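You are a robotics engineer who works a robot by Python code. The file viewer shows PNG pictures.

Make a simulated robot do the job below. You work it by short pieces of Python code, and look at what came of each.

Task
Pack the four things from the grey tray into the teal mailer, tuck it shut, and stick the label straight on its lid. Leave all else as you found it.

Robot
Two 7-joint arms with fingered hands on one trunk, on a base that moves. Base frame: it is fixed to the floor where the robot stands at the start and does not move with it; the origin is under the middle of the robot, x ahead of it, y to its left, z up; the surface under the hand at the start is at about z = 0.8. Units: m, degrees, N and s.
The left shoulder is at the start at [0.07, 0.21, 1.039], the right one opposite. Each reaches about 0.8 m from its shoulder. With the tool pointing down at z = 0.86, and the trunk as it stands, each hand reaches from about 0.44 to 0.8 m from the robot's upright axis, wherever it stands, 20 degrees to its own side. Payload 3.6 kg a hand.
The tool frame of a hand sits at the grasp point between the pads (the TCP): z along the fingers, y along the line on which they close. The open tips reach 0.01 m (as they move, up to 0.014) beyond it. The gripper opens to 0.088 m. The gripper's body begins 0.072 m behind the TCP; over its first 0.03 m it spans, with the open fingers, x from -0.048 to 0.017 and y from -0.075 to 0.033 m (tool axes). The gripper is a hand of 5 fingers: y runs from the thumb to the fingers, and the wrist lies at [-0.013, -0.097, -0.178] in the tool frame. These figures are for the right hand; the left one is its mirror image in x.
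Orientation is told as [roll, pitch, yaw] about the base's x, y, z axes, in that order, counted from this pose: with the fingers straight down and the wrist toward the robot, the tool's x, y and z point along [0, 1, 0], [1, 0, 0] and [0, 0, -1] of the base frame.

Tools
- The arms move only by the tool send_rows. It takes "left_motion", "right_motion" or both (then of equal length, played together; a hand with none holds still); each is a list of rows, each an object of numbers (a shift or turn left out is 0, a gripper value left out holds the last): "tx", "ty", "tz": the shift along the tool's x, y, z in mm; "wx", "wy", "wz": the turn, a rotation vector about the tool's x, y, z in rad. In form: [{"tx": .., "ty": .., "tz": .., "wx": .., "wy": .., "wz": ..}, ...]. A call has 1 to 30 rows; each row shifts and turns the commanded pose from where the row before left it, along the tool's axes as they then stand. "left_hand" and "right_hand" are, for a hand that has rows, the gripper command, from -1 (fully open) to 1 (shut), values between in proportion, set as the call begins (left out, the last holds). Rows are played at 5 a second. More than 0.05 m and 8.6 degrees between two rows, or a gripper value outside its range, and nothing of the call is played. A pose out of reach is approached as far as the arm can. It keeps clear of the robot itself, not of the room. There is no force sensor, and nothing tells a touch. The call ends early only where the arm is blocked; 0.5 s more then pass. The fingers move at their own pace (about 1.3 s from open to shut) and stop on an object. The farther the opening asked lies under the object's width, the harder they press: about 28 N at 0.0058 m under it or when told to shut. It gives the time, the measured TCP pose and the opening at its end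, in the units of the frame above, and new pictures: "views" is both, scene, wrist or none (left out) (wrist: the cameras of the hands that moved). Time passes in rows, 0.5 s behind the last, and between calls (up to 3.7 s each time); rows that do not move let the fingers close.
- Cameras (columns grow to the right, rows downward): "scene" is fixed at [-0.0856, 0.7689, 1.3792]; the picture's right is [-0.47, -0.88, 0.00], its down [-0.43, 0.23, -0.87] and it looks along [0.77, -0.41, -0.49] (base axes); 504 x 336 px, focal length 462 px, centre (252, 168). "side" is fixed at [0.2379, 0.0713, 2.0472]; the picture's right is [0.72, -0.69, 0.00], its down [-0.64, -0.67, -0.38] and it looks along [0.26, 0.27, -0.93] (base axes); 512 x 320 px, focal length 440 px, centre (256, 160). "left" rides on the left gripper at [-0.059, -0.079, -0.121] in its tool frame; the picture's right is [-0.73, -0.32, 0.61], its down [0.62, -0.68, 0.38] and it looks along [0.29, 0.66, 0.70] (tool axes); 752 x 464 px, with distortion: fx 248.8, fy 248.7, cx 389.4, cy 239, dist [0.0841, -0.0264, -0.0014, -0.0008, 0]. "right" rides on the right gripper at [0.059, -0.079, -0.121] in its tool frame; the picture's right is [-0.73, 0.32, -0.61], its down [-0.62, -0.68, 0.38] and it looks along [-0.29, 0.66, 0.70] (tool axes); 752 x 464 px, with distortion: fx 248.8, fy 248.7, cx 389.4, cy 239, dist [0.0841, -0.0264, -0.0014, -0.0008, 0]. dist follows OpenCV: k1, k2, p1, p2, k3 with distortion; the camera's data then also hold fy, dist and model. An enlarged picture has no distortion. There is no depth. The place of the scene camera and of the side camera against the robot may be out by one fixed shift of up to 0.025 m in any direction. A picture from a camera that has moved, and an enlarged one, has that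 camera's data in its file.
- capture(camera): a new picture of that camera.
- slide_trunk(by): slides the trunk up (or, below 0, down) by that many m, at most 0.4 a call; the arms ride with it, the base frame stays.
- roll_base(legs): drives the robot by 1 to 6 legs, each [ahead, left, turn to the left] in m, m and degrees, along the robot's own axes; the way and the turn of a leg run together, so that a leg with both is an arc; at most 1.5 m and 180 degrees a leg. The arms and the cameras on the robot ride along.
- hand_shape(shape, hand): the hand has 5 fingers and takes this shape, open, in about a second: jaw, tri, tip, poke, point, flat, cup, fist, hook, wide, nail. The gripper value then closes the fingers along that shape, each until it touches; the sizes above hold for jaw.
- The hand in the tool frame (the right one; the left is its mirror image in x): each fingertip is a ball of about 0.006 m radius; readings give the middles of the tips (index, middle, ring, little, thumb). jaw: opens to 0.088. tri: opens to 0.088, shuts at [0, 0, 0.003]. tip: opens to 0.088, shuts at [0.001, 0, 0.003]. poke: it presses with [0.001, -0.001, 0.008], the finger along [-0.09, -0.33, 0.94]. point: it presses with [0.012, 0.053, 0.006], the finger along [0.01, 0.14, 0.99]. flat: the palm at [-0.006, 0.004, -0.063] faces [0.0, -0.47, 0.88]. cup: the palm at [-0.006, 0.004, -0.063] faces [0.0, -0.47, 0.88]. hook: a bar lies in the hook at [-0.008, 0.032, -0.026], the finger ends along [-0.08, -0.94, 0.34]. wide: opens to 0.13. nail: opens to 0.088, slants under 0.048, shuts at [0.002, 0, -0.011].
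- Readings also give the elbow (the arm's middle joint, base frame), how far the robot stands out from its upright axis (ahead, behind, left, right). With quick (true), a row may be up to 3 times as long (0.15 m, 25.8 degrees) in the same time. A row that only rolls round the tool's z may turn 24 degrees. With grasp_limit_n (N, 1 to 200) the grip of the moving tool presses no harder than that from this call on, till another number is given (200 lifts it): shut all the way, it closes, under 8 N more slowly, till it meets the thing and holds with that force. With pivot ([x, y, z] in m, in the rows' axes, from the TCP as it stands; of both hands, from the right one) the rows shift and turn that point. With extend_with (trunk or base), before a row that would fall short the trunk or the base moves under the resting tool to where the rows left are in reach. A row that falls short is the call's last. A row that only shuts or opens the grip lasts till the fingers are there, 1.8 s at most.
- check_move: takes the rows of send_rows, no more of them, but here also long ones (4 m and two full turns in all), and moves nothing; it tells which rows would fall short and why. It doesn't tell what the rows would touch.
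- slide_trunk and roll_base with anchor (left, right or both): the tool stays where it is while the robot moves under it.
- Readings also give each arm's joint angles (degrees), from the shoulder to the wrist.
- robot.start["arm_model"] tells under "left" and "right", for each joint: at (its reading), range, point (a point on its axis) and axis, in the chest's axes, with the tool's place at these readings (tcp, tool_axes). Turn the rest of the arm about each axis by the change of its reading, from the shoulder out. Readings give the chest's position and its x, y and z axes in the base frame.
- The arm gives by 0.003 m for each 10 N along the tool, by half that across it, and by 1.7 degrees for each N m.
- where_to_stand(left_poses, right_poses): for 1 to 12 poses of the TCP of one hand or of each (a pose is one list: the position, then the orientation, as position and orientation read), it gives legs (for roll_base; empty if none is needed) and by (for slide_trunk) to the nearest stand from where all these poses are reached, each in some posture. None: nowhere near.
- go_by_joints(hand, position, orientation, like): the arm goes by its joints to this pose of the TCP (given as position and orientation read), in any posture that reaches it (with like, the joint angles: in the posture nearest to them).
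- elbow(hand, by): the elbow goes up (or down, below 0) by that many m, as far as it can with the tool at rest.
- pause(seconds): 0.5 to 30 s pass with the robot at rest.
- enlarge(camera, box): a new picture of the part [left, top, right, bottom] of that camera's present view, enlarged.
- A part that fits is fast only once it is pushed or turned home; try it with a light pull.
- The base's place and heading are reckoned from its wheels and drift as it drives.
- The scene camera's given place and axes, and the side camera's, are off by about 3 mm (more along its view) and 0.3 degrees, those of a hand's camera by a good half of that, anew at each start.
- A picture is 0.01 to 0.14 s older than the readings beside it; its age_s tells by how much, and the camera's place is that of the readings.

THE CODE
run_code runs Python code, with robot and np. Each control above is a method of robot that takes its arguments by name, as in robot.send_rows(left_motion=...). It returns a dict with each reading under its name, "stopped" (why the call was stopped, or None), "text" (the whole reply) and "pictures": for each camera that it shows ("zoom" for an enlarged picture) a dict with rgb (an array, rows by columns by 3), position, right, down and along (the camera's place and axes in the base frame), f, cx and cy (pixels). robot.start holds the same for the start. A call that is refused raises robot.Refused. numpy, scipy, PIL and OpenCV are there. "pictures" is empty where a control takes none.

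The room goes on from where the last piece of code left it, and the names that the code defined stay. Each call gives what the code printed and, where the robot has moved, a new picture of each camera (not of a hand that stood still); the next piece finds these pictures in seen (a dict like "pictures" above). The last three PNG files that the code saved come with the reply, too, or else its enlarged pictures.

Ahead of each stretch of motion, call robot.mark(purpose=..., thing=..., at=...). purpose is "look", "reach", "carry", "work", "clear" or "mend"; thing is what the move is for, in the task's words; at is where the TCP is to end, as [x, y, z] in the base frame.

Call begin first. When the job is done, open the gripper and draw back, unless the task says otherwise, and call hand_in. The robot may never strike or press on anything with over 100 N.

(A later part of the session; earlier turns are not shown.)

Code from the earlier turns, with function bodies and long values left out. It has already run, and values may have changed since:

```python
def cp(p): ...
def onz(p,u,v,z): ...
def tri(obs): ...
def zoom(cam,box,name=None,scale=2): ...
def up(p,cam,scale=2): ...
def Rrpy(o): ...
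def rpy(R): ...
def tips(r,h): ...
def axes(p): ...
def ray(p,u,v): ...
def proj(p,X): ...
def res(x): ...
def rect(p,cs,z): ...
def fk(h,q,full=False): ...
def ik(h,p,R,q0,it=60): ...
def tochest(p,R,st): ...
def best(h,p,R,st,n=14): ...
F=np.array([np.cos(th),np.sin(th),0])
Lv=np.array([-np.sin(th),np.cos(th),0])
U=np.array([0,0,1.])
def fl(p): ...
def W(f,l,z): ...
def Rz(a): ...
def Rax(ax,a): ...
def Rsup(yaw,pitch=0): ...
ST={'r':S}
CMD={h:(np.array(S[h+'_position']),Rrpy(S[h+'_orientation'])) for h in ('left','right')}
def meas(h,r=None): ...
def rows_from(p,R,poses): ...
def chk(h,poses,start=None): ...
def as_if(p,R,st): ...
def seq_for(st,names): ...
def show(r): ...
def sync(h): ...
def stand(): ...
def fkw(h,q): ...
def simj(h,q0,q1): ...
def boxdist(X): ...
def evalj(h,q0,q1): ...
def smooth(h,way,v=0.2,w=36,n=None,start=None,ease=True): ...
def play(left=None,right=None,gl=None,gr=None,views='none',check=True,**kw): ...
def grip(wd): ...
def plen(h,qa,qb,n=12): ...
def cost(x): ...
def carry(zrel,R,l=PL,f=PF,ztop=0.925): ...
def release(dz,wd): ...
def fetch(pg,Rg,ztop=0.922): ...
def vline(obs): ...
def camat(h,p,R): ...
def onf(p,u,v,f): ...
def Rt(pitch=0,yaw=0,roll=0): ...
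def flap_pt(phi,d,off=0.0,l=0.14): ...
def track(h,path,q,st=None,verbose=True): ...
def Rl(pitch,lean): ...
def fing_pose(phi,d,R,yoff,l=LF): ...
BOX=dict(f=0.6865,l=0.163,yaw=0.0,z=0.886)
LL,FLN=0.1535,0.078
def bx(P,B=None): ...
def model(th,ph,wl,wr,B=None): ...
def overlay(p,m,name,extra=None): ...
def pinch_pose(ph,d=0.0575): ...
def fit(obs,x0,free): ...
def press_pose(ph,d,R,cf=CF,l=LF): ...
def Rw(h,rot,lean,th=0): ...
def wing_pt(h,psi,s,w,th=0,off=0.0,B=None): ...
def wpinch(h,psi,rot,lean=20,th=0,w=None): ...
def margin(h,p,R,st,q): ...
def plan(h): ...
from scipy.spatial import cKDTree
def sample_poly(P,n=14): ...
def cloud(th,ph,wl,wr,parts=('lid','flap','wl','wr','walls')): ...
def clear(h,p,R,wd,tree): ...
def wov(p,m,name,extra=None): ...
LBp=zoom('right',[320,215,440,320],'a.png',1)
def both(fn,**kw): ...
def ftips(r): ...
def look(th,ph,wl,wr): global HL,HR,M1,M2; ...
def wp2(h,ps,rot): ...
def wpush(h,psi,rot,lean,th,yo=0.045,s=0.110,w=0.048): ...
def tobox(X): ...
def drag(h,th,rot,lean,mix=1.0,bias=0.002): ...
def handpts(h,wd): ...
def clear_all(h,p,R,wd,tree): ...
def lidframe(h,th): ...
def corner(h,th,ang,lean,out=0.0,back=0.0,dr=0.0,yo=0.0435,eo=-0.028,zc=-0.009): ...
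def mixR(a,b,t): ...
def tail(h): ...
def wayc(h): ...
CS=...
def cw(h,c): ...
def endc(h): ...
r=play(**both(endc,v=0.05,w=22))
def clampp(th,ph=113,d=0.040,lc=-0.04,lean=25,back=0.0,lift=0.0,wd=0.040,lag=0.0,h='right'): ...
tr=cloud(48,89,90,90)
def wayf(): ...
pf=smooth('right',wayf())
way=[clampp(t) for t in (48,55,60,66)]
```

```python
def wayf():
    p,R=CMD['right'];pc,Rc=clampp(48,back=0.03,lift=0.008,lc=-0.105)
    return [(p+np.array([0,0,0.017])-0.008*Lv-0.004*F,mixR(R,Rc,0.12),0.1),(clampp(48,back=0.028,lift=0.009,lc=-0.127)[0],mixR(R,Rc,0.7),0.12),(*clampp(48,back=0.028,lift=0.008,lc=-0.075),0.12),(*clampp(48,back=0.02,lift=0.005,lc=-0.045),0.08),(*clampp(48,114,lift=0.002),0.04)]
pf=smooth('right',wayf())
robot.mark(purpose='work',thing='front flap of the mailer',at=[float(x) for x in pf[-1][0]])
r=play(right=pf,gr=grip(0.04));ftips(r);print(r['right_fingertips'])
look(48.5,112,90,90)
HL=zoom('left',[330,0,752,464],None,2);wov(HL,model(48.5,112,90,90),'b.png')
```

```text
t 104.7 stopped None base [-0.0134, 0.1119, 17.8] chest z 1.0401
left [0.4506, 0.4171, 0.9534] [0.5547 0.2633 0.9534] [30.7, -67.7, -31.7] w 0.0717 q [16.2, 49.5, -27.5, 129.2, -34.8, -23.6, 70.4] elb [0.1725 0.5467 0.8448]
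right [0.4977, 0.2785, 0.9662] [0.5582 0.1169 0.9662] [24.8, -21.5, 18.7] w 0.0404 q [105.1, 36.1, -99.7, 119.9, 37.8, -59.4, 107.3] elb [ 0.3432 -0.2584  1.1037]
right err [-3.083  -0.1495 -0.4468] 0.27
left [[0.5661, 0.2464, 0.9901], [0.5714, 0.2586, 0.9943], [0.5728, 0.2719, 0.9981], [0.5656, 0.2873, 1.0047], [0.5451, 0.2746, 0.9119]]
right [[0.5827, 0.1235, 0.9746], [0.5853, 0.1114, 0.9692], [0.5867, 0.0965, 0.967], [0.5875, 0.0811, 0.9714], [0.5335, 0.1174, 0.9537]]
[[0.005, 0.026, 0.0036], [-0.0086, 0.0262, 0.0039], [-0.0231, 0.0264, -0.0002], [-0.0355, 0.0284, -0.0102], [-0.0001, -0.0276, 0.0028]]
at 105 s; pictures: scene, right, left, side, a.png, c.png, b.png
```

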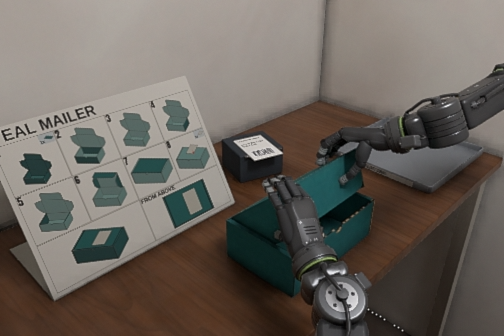

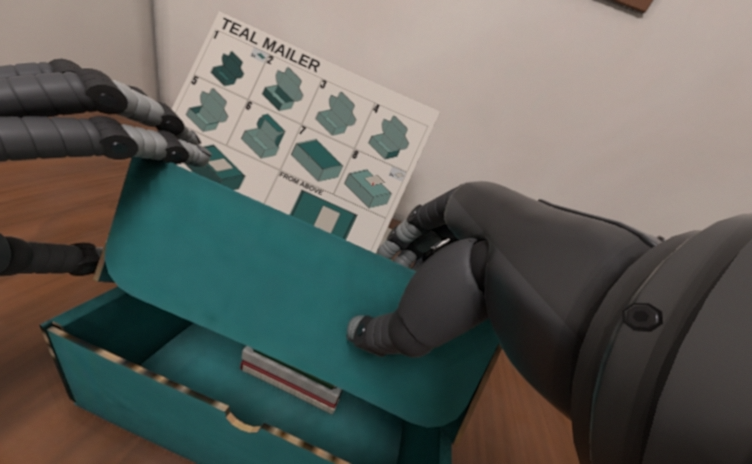

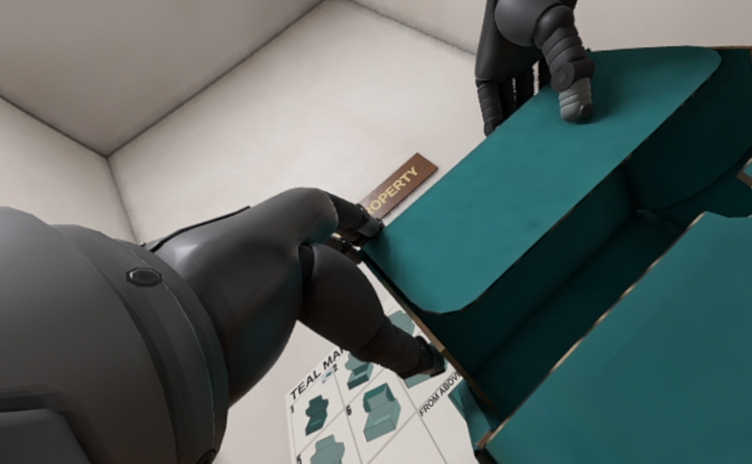

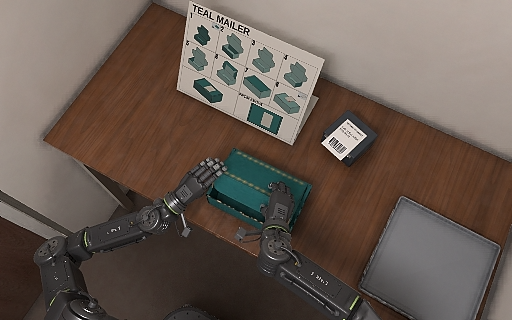

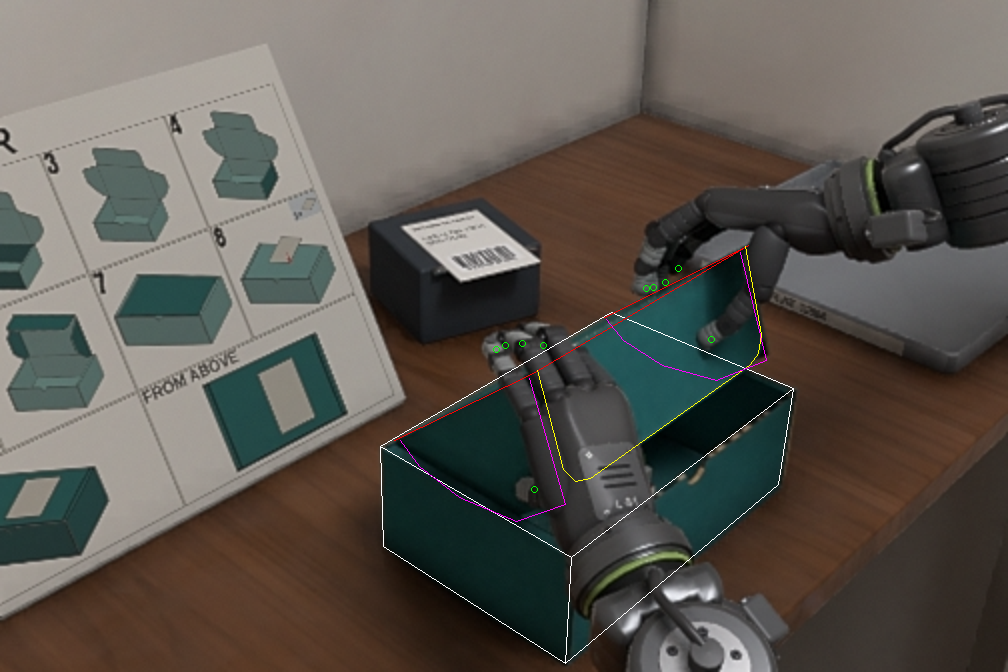

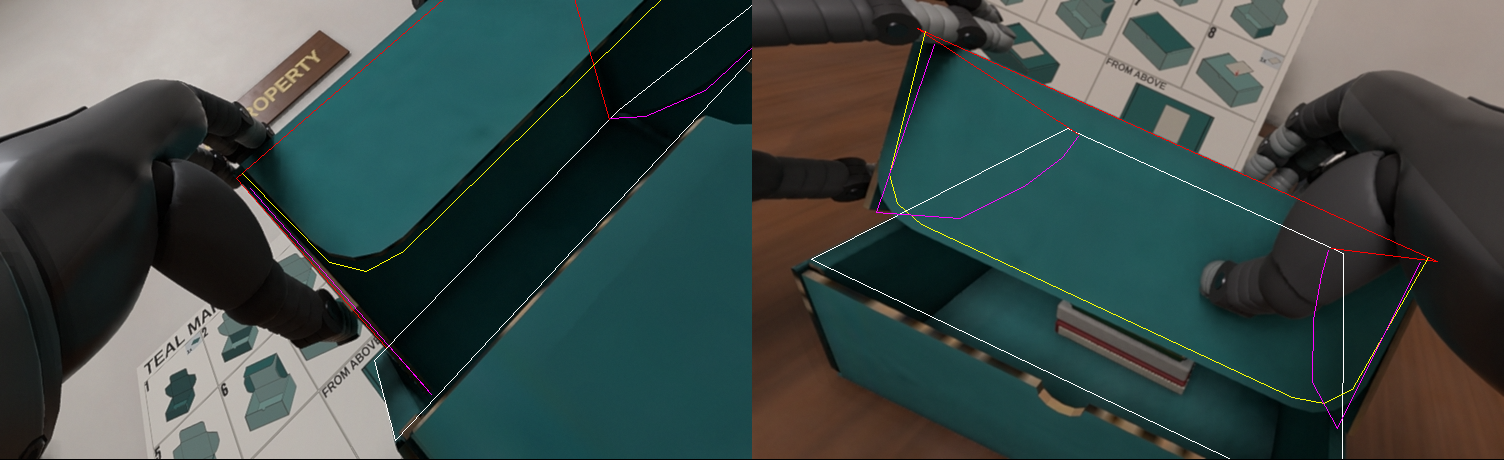

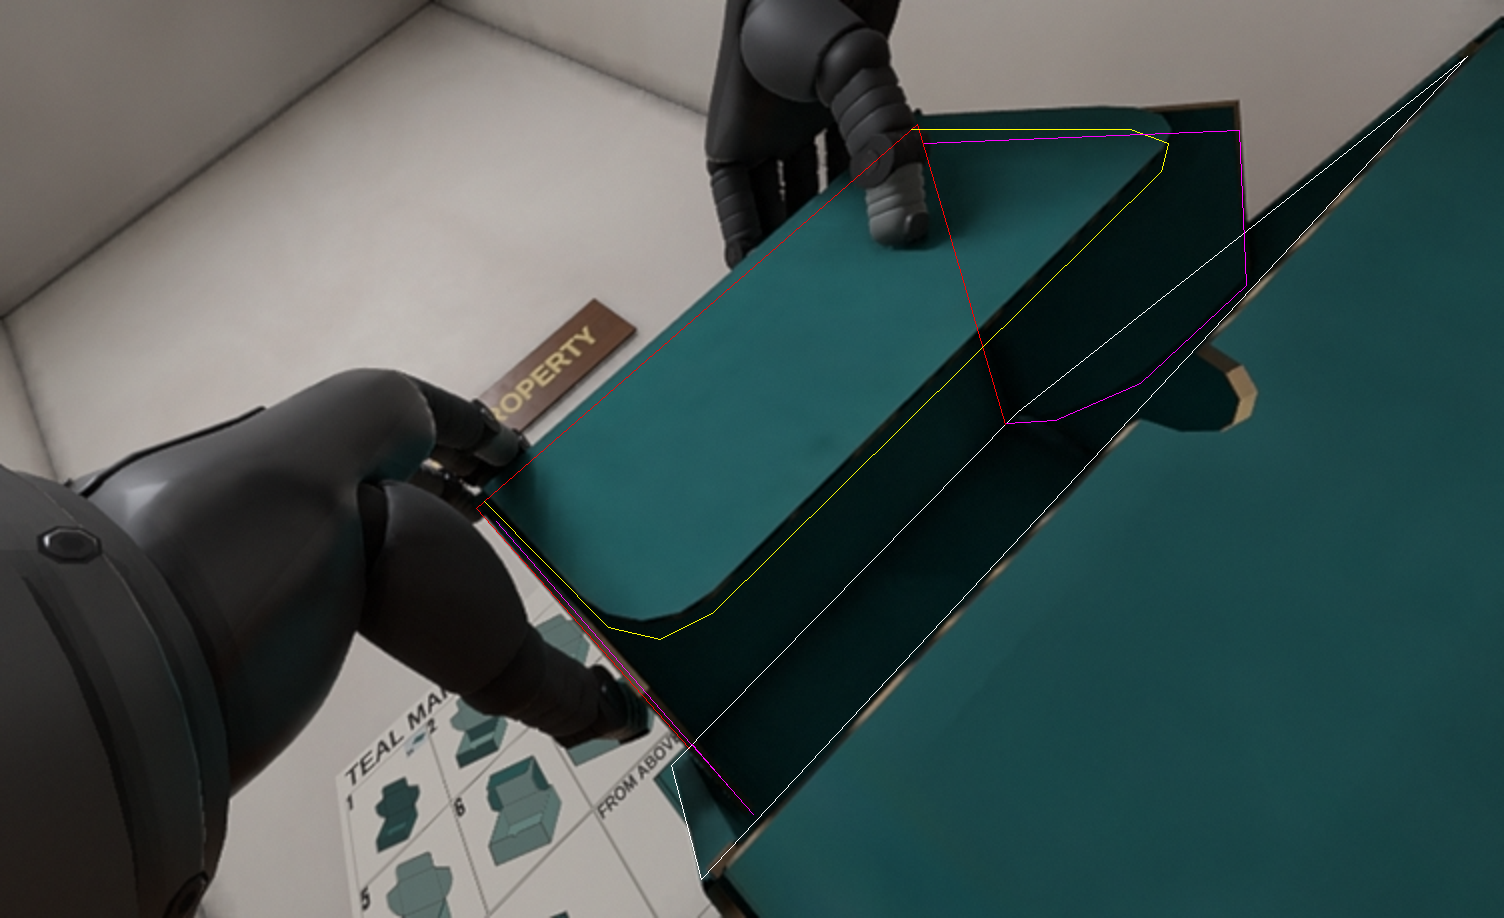

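```python
pr=smooth('right',[(*clampp(t,116,lift=0.002),0.04) for t in (52,57,62,67)])
p,R=CMD['left'];Rpk=Rt(-38,-25)
pl=smooth('left',[(p+0.02*Lv+0.015*U,mixR(R,Rpk,0.15),0.1),(W(0.56,0.385,0.965),Rpk,0.15)])
print(len(pr),len(pl))
tr=cloud(48,110,90,90);print([min(list(clear_all('left',*a,0.075,tr).values())+[30]) for a in pl])
robot.mark(purpose='work',thing='front flap into the mailer',at=[float(x) for x in pr[-1][0]])
n=max(len(pr),len(pl));pr=smooth('right',[(*clampp(t,116,lift=0.002),0.04) for t in (52,57,62,67)],n=n)
r=play(right=pr,left=pl);ftips(r);print(r['right_fingertips'])
look(67,111,90,90)
HR=zoom('right',[0,130,520,464],'b.png',2)
```

```text
7 7
[5, 15, 22, 30, 30, 30, 30]
t 107.3 stopped None base [-0.0134, 0.1119, 17.8] chest z 1.0432
left [0.4166, 0.5349, 0.9647] [0.5575 0.3858 0.9647] [0.3, -38.1, -8.0] w 0.0765 q [55.7, 83.9, -53.4, 121.5, 58.4, -21.7, 30.8] elb [0.1403 0.6258 1.0286]
right [0.4817, 0.2749, 0.9257] [0.5419 0.1183 0.9257] [25.1, -39.4, 18.6] w 0.0399 q [92.5, 36.6, -105.0, 128.4, -0.3, -69.7, 118.4] elb [ 0.3512 -0.256   1.0474]
left err [-2.5066  0.8428 -0.3   ] 0.33
right err [-0.7931  1.5704 -0.5622] 0.18
left [[0.5874, 0.3666, 0.9893], [0.5939, 0.3789, 0.9891], [0.5978, 0.392, 0.992], [0.5961, 0.4071, 1.002], [0.5275, 0.4008, 0.9354]]
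right [[0.5625, 0.1248, 0.9413], [0.5668, 0.1127, 0.9368], [0.5688, 0.0978, 0.935], [0.5683, 0.0823, 0.9392], [0.5224, 0.1184, 0.9073]]
[[0.005, 0.026, 0.0036], [-0.0086, 0.0262, 0.0039], [-0.0231, 0.0264, -0.0002], [-0.0355, 0.0284, -0.0102], [-0.0003, -0.0267, 0.0019]]
at 107 s; pictures: scene, right, left, side, a.png, c.png, b.png
```

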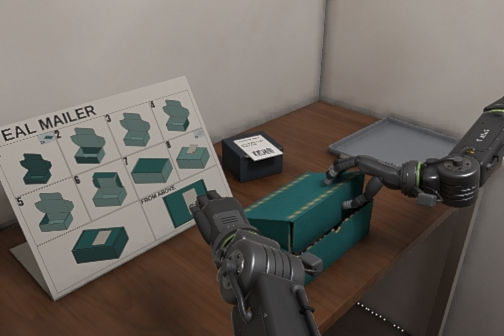

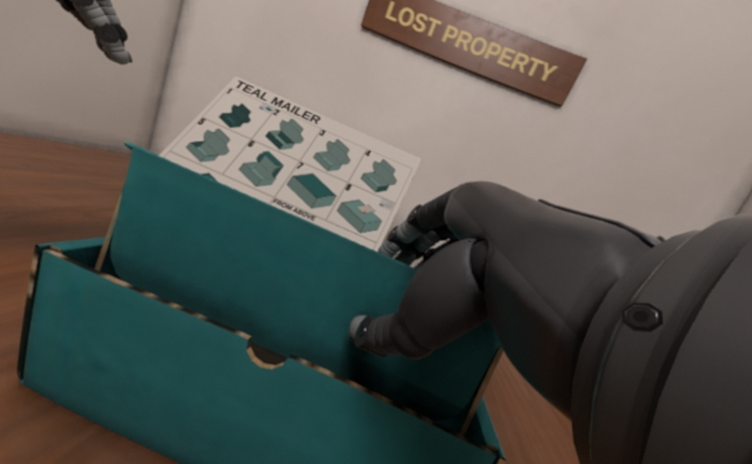

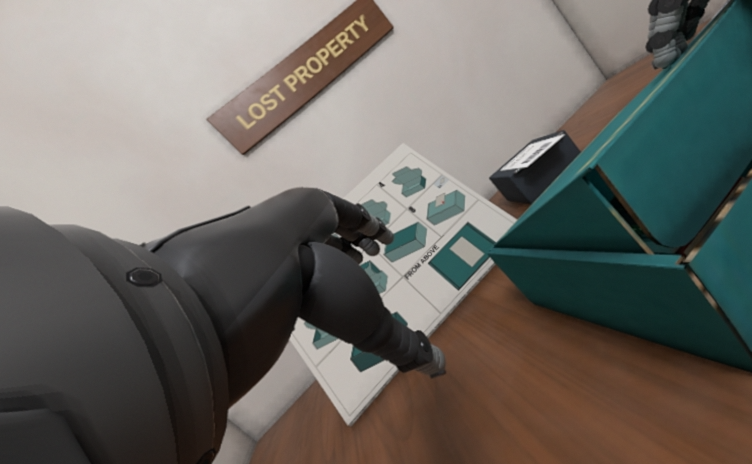

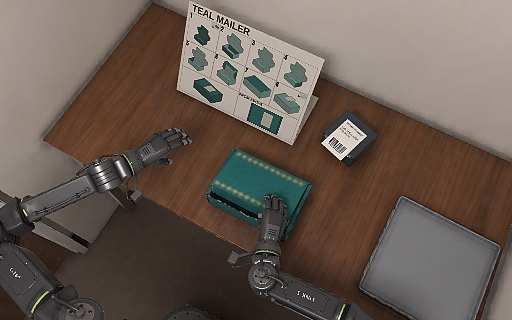

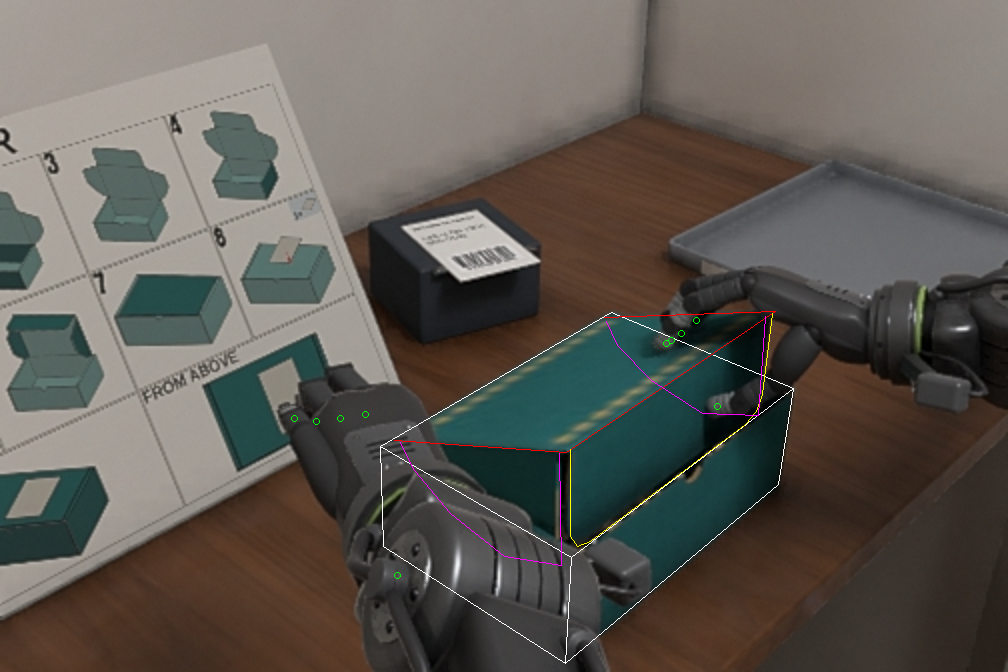

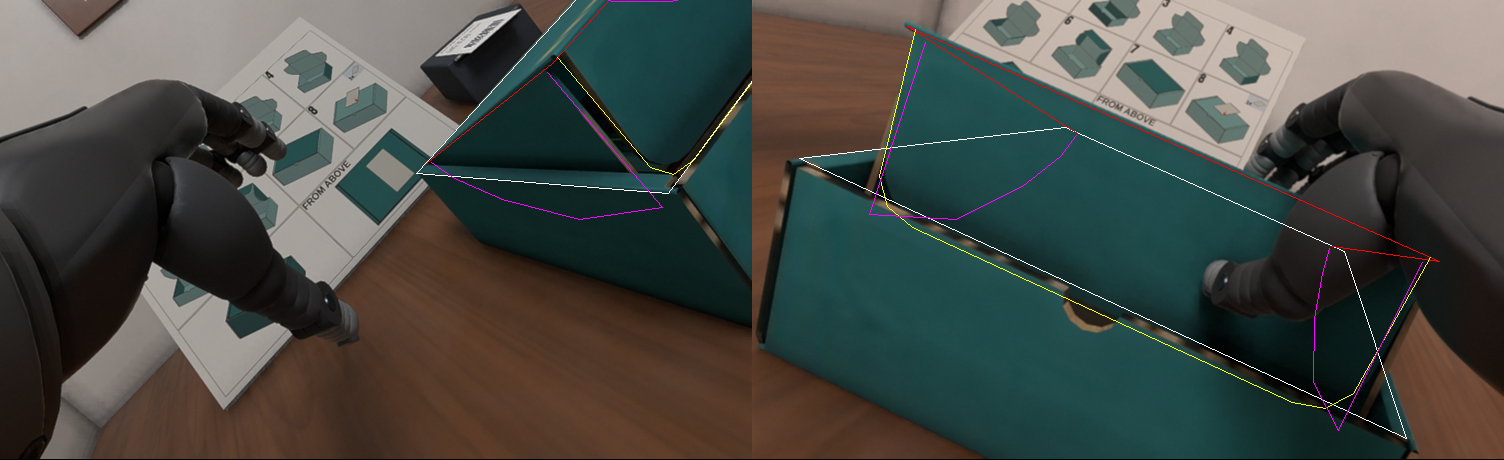

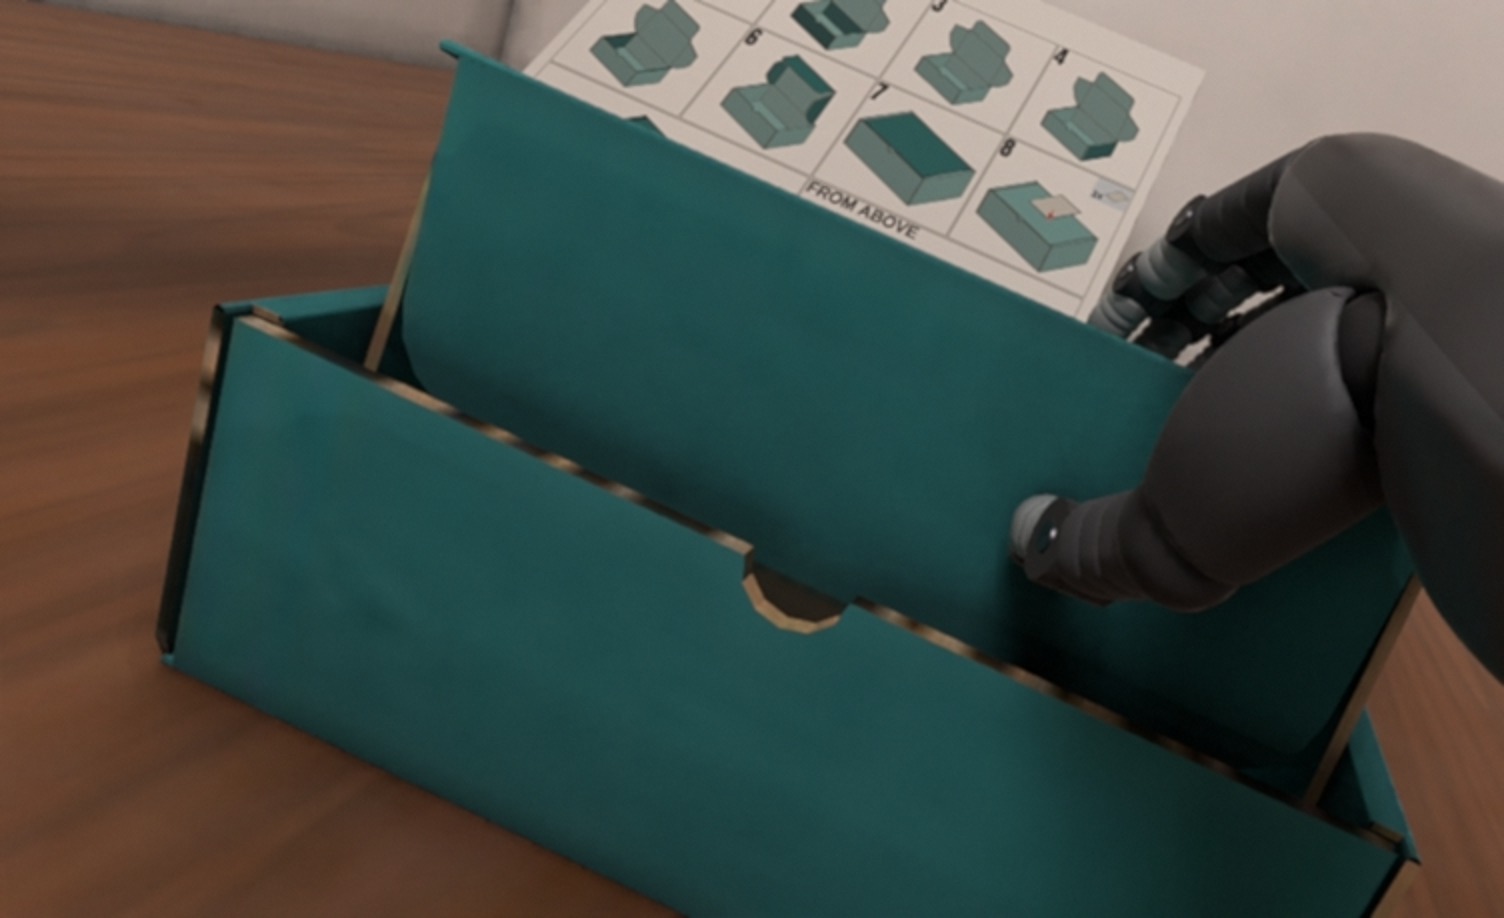

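```python
def Rlb(pitch,lean): return Rz(BOX['yaw'])@Rl(pitch,lean)
def lidpress(th,s_,pitch,lean,yo,over=0.0,lc=-0.047):
    O,s,n,o=lidframe('right',th);O=O-0.1105*o;lv=Rz(BOX['yaw'])@Lv;R=Rlb(pitch,lean)
    X=np.array([[0.005,yo,0.0036],[-0.009,yo,0.0035],[-0.023,yo,0]])@R.T
    return O+(s_-X[1]@s)*s+(-0.0072+over-(X@n).max())*n+(lc-X[1]@lv)*lv,R
print(fl(lidpress(67,0.115,-40,25,0.026)[0]),fl(CMD['right'][0]))
seq=[(70.5,0.115,-38,24,0.029),(73,0.115,-33,21,0.035),(75,0.114,-28,18,0.038),(78,0.114,-24,15,0.038),(82,0.114,-22,13,0.038),(86,0.114,-21,12,0.038),(89,0.114,-20,11,0.038),(90.5,0.114,-20,11,0.038)]
path=[lidpress(*a) for a in seq]+[lidpress(90.5,0.114,-20,11,0.038,0.003)]
for a,b in zip(seq,path): print(a[0],fl(b[0]),clear_all('right',*b,0.064,cloud(a[0],100,90,90,('walls','flap'))))
robot.mark(purpose='work',thing='lid of the mailer',at=[float(x) for x in path[-1][0]])
r=play(right=path,gr=grip(0.064));ftips(r);print(r['right_fingertips'])
look(90,92,90,90)
HR=zoom('right',[0,130,520,464],'b.png',2)
```

```text
[0.5434 0.1177 0.9273] [0.5427 0.1167 0.9263]
70.5 [0.5377 0.1177 0.92  ] {'index': 29, 'ring': 28, 'little': 24, 'thumb': 2, 'palm': 23}
73 [0.5299 0.1179 0.914 ] {'index': 27, 'ring': 27, 'little': 24, 'thumb': 7, 'palm': 29}
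75 [0.5258 0.1181 0.9107] {'index': 27, 'ring': 30, 'little': 25, 'thumb': 12}
78 [0.5233 0.1184 0.9067] {'index': 29, 'little': 28, 'thumb': 16}
82 [0.5211 0.1185 0.8998] {'thumb': 18}
86 [0.5197 0.1186 0.8925] {'thumb': 20}
89 [0.519  0.1187 0.887 ] {'thumb': 21}
90.5 [0.5188 0.1187 0.8841] {'thumb': 21}
t 109.8 stopped None base [-0.0134, 0.1119, 17.8] chest z 1.0429
left [0.417, 0.5343, 0.9649] [0.5577 0.3852 0.9649] [0.2, -38.1, -8.0] w 0.0765 q [55.9, 83.8, -53.3, 121.4, 58.6, -21.9, 30.6] elb [0.1401 0.6248 1.026 ]
right [0.4601, 0.2702, 0.8808] [0.5198 0.1202 0.8808] [10.9, -20.5, 18.7] w 0.0636 q [107.3, 24.5, -113.9, 124.8, 32.5, -74.4, 118.8] elb [ 0.3708 -0.2021  1.1152]
right err [ 1.0481  1.5839 -0.2505] 0.52
left [[0.5876, 0.3659, 0.9895], [0.5941, 0.3782, 0.9893], [0.598, 0.3912, 0.9921], [0.5963, 0.4064, 1.0022], [0.5277, 0.4001, 0.9356]]
right [[0.5564, 0.1269, 0.8919], [0.5564, 0.1122, 0.889], [0.5574, 0.0985, 0.8903], [0.5557, 0.0848, 0.8997], [0.4835, 0.1198, 0.8649]]
[[0.0053, 0.0383, 0.0035], [-0.0097, 0.0369, 0.0033], [-0.023, 0.038, -0.0003], [-0.0346, 0.0394, -0.0122], [0.0, -0.0396, 0.0022]]
at 110 s; pictures: scene, right, side, a.png, c.png, b.png
```

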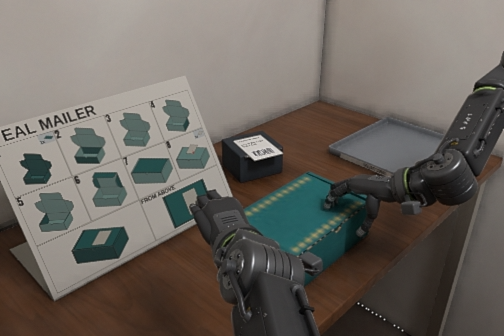

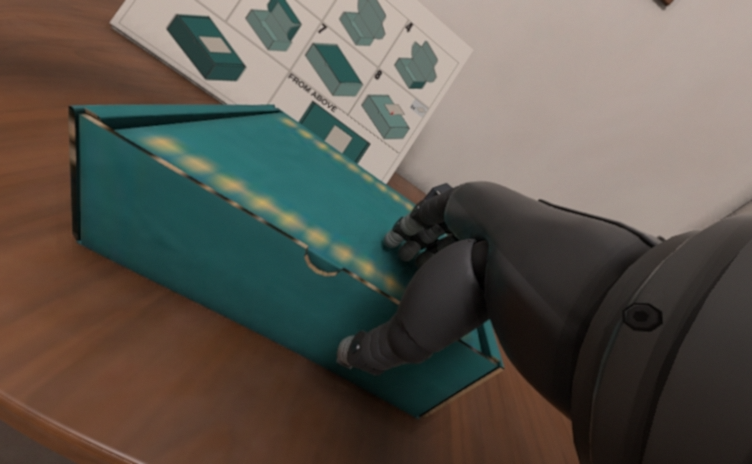

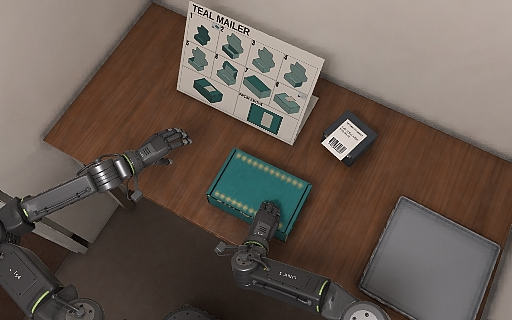

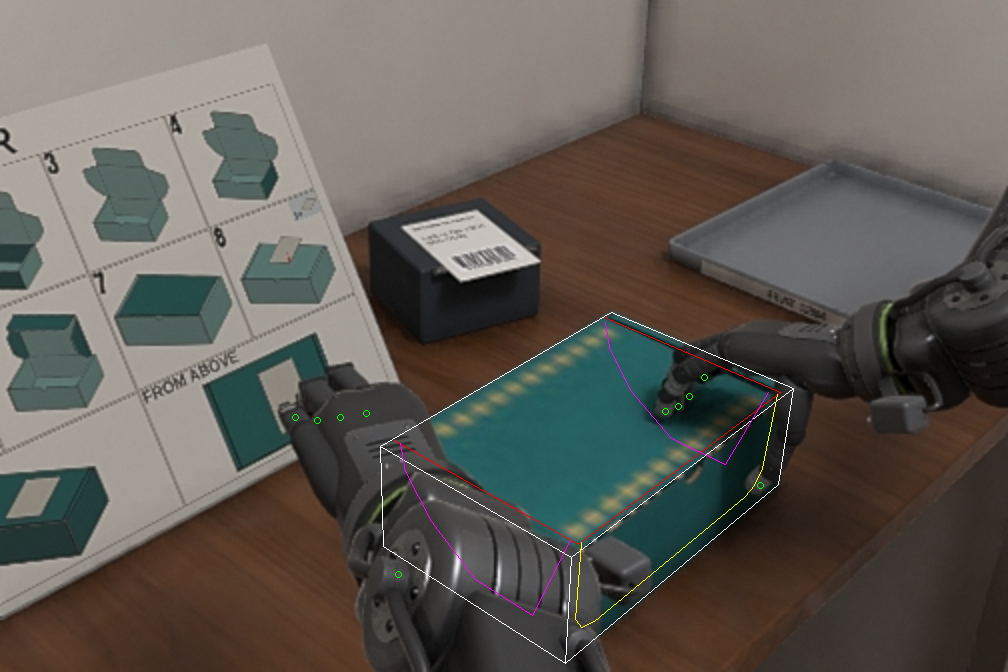

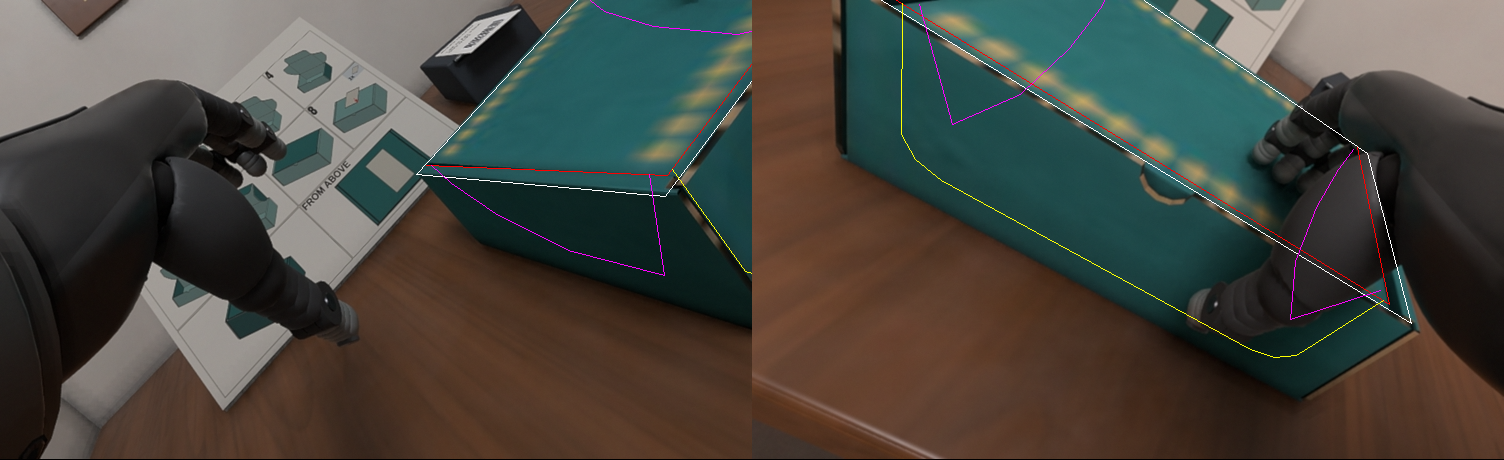

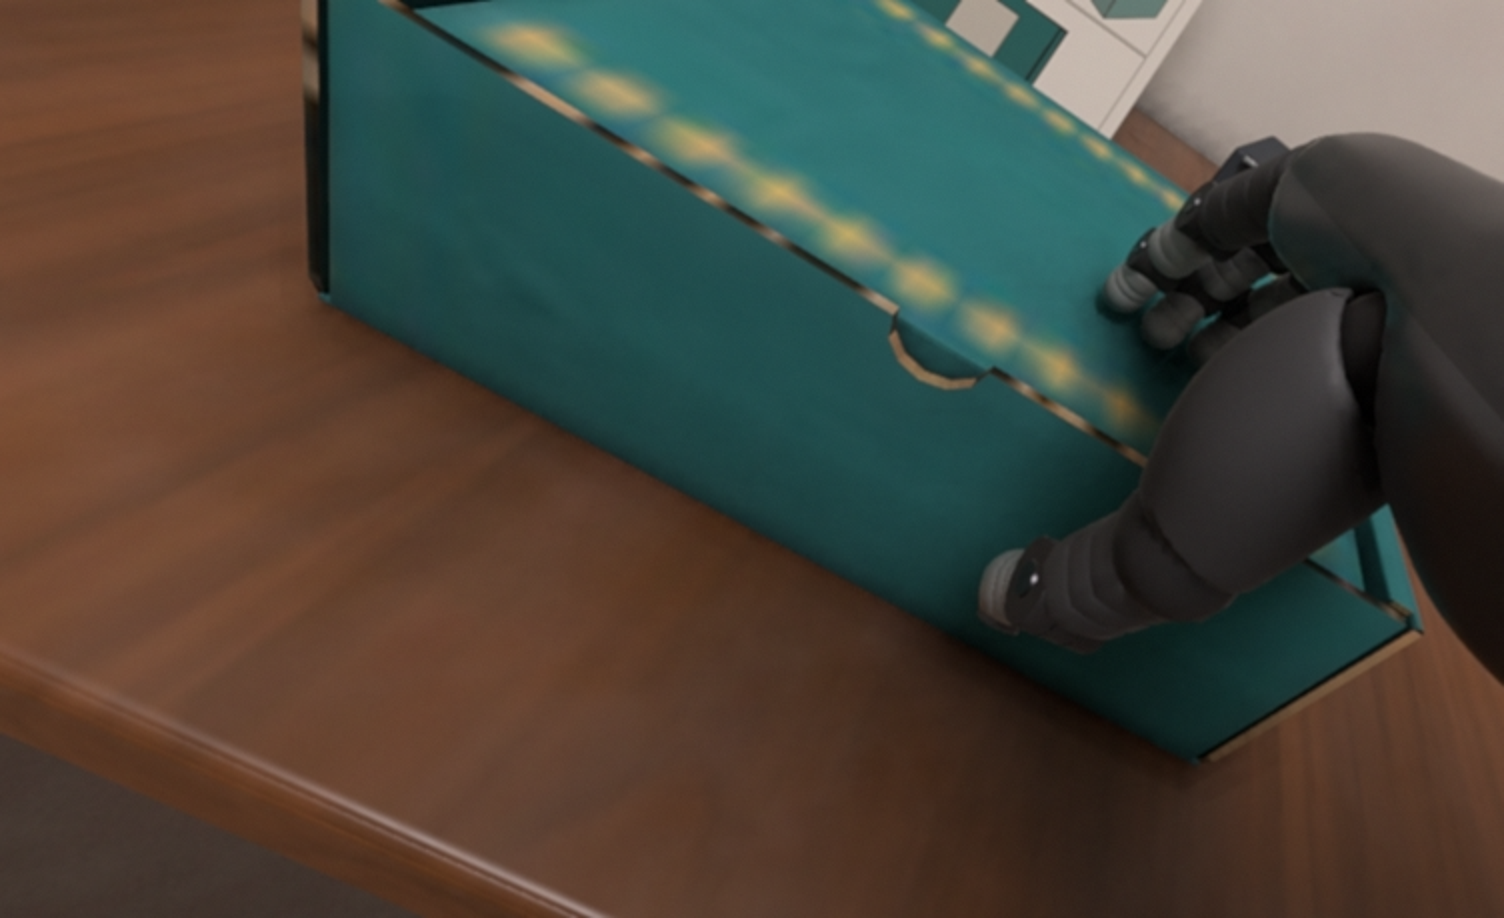

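```python
LS=zoom('scene',[213,122,297,178],'a.png',3)
LT=zoom('side',[305,105,395,172],'b.png',3)
```

```text
at 110 s; pictures: a.png, b.png
```

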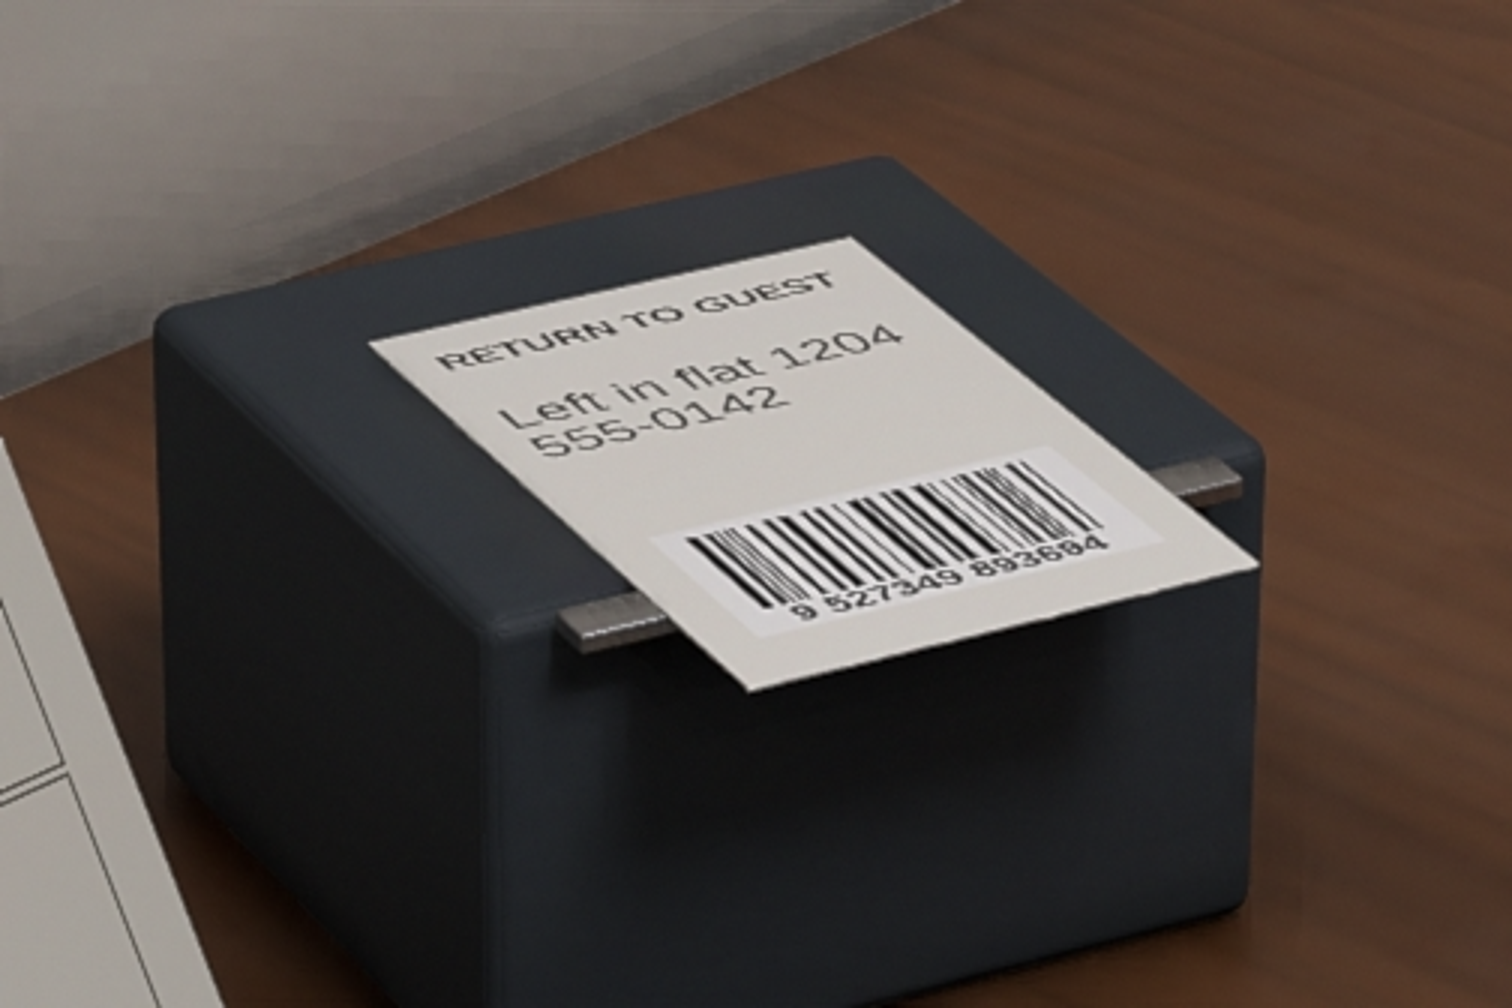

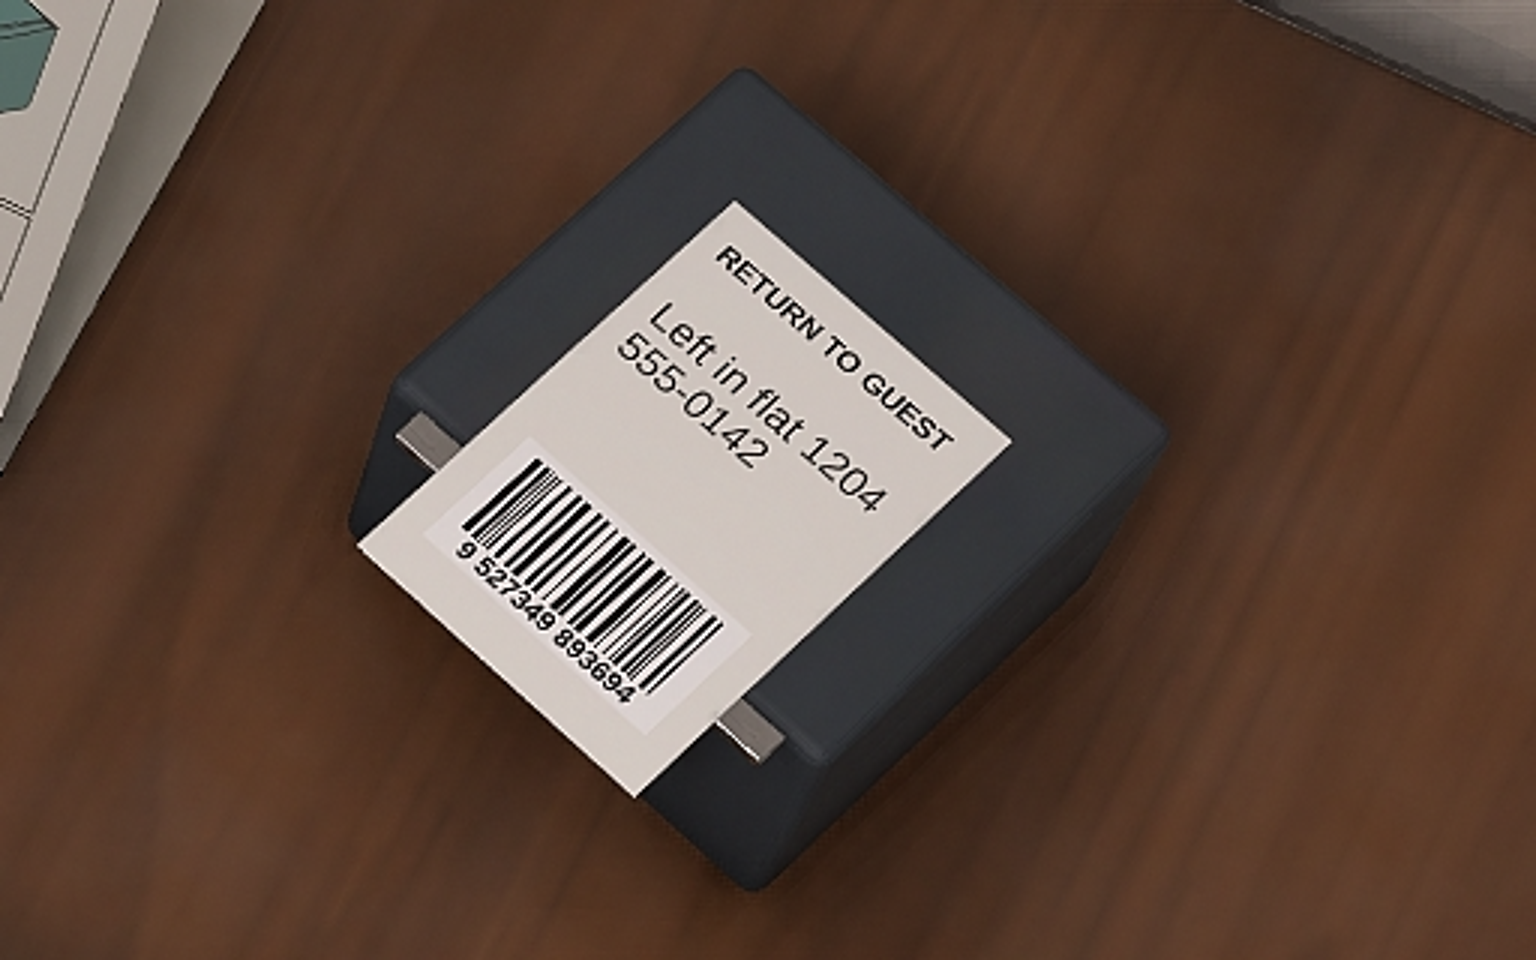

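```python
LC={}
for nm,o in (('FL',[(LS,749,692),(LT,357,545),(LBp,204,332)]),('FR',[(LS,1260,566),(LT,635,798),(LBp,401,383)]),('BL',[(LS,368,343),(LT,735,200),(LBp,357,99)]),('BR',[(LS,851,236),(LT,1013,441)]),('barL',[(LS,582,637),(LT,397,437),(LBp,215,273)]),('barR',[(LS,1241,479),(LT,762,760),(LBp,472,327)])):
    LC[nm],e=tri(o);print(nm,LC[nm],e,fl(LC[nm]))
ax=(LC['BL']+LC['BR']-LC['FL']-LC['FR'])/2;print(np.linalg.norm(ax),np.degrees(np.arctan2(ax[1],ax[0])),np.linalg.norm(LC['FL']-LC['FR']))
def closed_cloud():
    P=[]
    for x in np.arange(-0.159,0.0016,0.004):
        for y in np.arange(-0.124,0.1241,0.004): P.append([x,y,0])
    t=cloud(90,90,90,90,('walls',));return np.vstack([bx(P),t.data])
prn=np.array([[x,y,z] for x in np.arange(0.781,0.89,0.004) for y in np.arange(0.208,0.327,0.004) for z in np.arange(0.803,0.8735,0.005) if x<0.783 or y<0.21 or y>0.322 or z>0.87]+[[0.776,y,0.871] for y in np.arange(0.217,0.318,0.003)])
tab=np.array([[x,y,0.802] for x in np.arange(0.45,0.9,0.008) for y in np.arange(-0.05,0.45,0.008)])
trB=cKDTree(closed_cloud());trP=cKDTree(prn);trT=cKDTree(tab)
for yaw in (10,20,30,40,50):
    for y_ in (0.243,0.268):
        R=Rsup(yaw);p=np.array([0.759,y_,0.873])
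        b=best('right',p,R,stand(),14)
        print(yaw,y_,'box',clear_all('right',p,R,0.03,trB),'printer',clear_all('right',p,R,0.03,trP),[(round(m),np.round(q).astype(int).tolist()) for m,q,e in b if q[0]>30 and q[2]<0][:2])
```

```text
FL [0.7484 0.306  0.8756] [0.0002, 0.0003, 0.0002] [0.8057 0.0682 0.8756]
FR [0.747  0.2297 0.8757] [0.0003, 0.0004, 0.0007] [ 0.7815 -0.0042  0.8757]
BL [0.8619 0.3046 0.8766] [0.0001, 0.0007, 0.0006] [0.9136 0.0329 0.8766]
BR [0.8616 0.228  0.8764] [0.0001, 0.0001] [ 0.8904 -0.0401  0.8764]
barL [0.7723 0.3173 0.8751] [0.0003, 0.0007, 0.0006] [0.8319 0.0718 0.8751]
barR [0.7718 0.2173 0.8743] [0.0006, 0.0005, 0.0011] [ 0.8015 -0.0234  0.8743]
0.11407762069187055 -0.7785467103344337 0.07632780286013358
10 0.243 box {'palm': 16, 'wrist': 2} printer {'index': 11, 'middle': 14, 'ring': 19, 'thumb': 19} [(20, [72, 10, -67, 56, 22, -61, -123]), (20, [71, 10, -66, 55, 21, -61, -123])]
10 0.268 box {'palm': 19, 'wrist': 2} printer {'index': 11, 'middle': 14, 'ring': 19, 'thumb': 19} [(22, [75, 6, -71, 48, 24, -59, -121]), (21, [72, 5, -65, 48, 20, -60, -124])]
20 0.243 box {'palm': 11, 'wrist': 8} printer {'index': 11, 'middle': 15, 'ring': 23, 'thumb': 20} [(32, [82, 18, -89, 61, 40, -49, -121]), (29, [77, 18, -79, 60, 35, -52, -126])]
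20 0.268 box {'palm': 17, 'wrist': 2} printer {'index': 11, 'middle': 15, 'ring': 23, 'thumb': 20} [(35, [89, 12, -105, 54, 50, -43, -114]), (24, [67, 8, -54, 54, 20, -57, -140])]
30 0.243 box {'palm': 19, 'wrist': 22} printer {'index': 10, 'middle': 17, 'ring': 27, 'thumb': 20} [(30, [77, 22, -80, 62, -134, 44, 41]), (23, [99, 17, -124, 62, 63, -26, -116])]
30 0.268 box {'palm': 15, 'wrist': 8} printer {'index': 10, 'middle': 17, 'ring': 27, 'thumb': 20} [(34, [83, 17, -90, 57, -130, 40, 46]), (34, [82, 17, -89, 57, -130, 40, 45])]
40 0.243 box {} printer {'index': 10, 'middle': 19, 'ring': 30, 'thumb': 20} [(45, [79, 24, -83, 60, -118, 36, 23]), (41, [90, 24, -106, 60, -107, 26, 31])]
40 0.268 box {'palm': 21, 'wrist': 21} printer {'index': 10, 'middle': 19, 'ring': 30, 'thumb': 20} [(43, [79, 20, -83, 56, -119, 36, 23]), (10, [57, 3, -22, 56, -154, 57, -6])]
50 0.243 box {} printer {'index': 9, 'middle': 20, 'thumb': 20} [(48, [80, 25, -84, 55, -96, 33, -4]), (17, [56, 5, -14, 55, 36, -61, 155])]
50 0.268 box {} printer {'index': 9, 'middle': 20, 'thumb': 20} [(43, [84, 20, -93, 51, -89, 30, -4]), (43, [80, 20, -83, 51, -97, 34, -4])]
at 110 s; pictures: none, as the robot has not moved
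```

```python
YL=34;RL=Rsup(YL);PLB=np.array([0.758,0.260,0.8757]);PRE=np.array([0.728,0.205,0.8777])
p,R=CMD['right']
def route(via):
    return [(p+[0,0,0.045],R,0.12)]+via+[(PRE+[-0.01,-0.03,0.012],RL),(PRE,RL),(PLB,RL)]
hs=lambda rot,lean: Rw('right',rot,lean)
for nm,via in (('a',[(W(0.58,0.02,0.97),hs(25,25)),(W(0.66,-0.04,0.93),mixR(hs(25,25),RL,0.5))]),('b',[(W(0.62,0.03,0.97),hs(5,10)),(W(0.68,-0.04,0.93),mixR(hs(5,10),RL,0.5))]),('c',[(W(0.62,0.03,0.97),hs(0,-10)),(W(0.68,-0.04,0.93),mixR(hs(0,-10),RL,0.5))])):
    w=route(via);print(nm,chk('right',[(a[0],a[1]) for a in w])[:200])
q0=np.array(ST['r']['right_joint angles'])
q1,e=ik('right',*tochest(PRE+[-0.015,-0.035,0.03],RL,stand()),[85,28,-92,70,-122,38,35]);print(np.round(q1),e)
trAll=cKDTree(np.vstack([trB.data,trP.data,trT.data]))
def simc(h,qa,qb,wd=0.05):
    a=fkw(h,qa)[0];b=fkw(h,qb)[0]
    for s in np.linspace(0,1,11):
        T,RT,P=fkw(h,qa+(qb-qa)*s);u=np.clip((T-a)@(b-a)/((b-a)@(b-a)),0,1)
        print(round(s,1),fl(T),'dev',round(np.linalg.norm(T-a-u*(b-a)),3),clear_all(h,T,RT,wd,trAll))
qa,e=ik('right',*tochest(W(0.55,0.06,0.96),Rl(-25,25),stand()),q0);print(np.round(qa));simc('right',qa,q1)
```

```text
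a every row is in reach
right fingertips at the last pose, as now bent (base frame): [[0.764, 0.258, 0.836], [0.755, 0.269, 0.837], [0.745, 0.279, 0.836], [0.728, 0.282, 0.835], [0.759, 0.261, 0.913]]
b every row is in reach
right fingertips at the last pose, as now bent (base frame): [[0.764, 0.258, 0.836], [0.755, 0.269, 0.837], [0.745, 0.279, 0.836], [0.728, 0.282, 0.835], [0.759, 0.261, 0.913]]
c every row is in reach
right fingertips at the last pose, as now bent (base frame): [[0.764, 0.258, 0.836], [0.755, 0.269, 0.837], [0.745, 0.279, 0.836], [0.728, 0.282, 0.835], [0.759, 0.261, 0.913]]
[  86.   42.  -91.   88. -129.   43.   47.] 6.669701181706875e-06
[ 113.   45. -112.  128.   30.  -54.  115.]
0.0 [0.55 0.06 0.96] dev 0.0 {}
0.1 [0.5707 0.0836 0.9929] dev 0.045 {}
0.2 [0.5814 0.1018 1.0169] dev 0.077 {}
0.3 [0.5867 0.1143 1.0286] dev 0.095 {}
0.4 [0.5918 0.1204 1.0269] dev 0.099 {}
0.5 [0.601  0.1188 1.013 ] dev 0.094 {}
0.6 [0.6171 0.1077 0.9904] dev 0.084 {}
0.7 [0.6407 0.0855 0.9638] dev 0.072 {}
0.8 [0.6702 0.0512 0.9381] dev 0.055 {'index': 16, 'middle': 20}
0.9 [0.7019 0.005  0.9182] dev 0.033 {'index': 25, 'middle': 10, 'ring': 1, 'little': 9, 'palm': 26}
1.0 [ 0.7312 -0.051   0.9077] dev 0.0 {}
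at 110 s; pictures: scene, side
```

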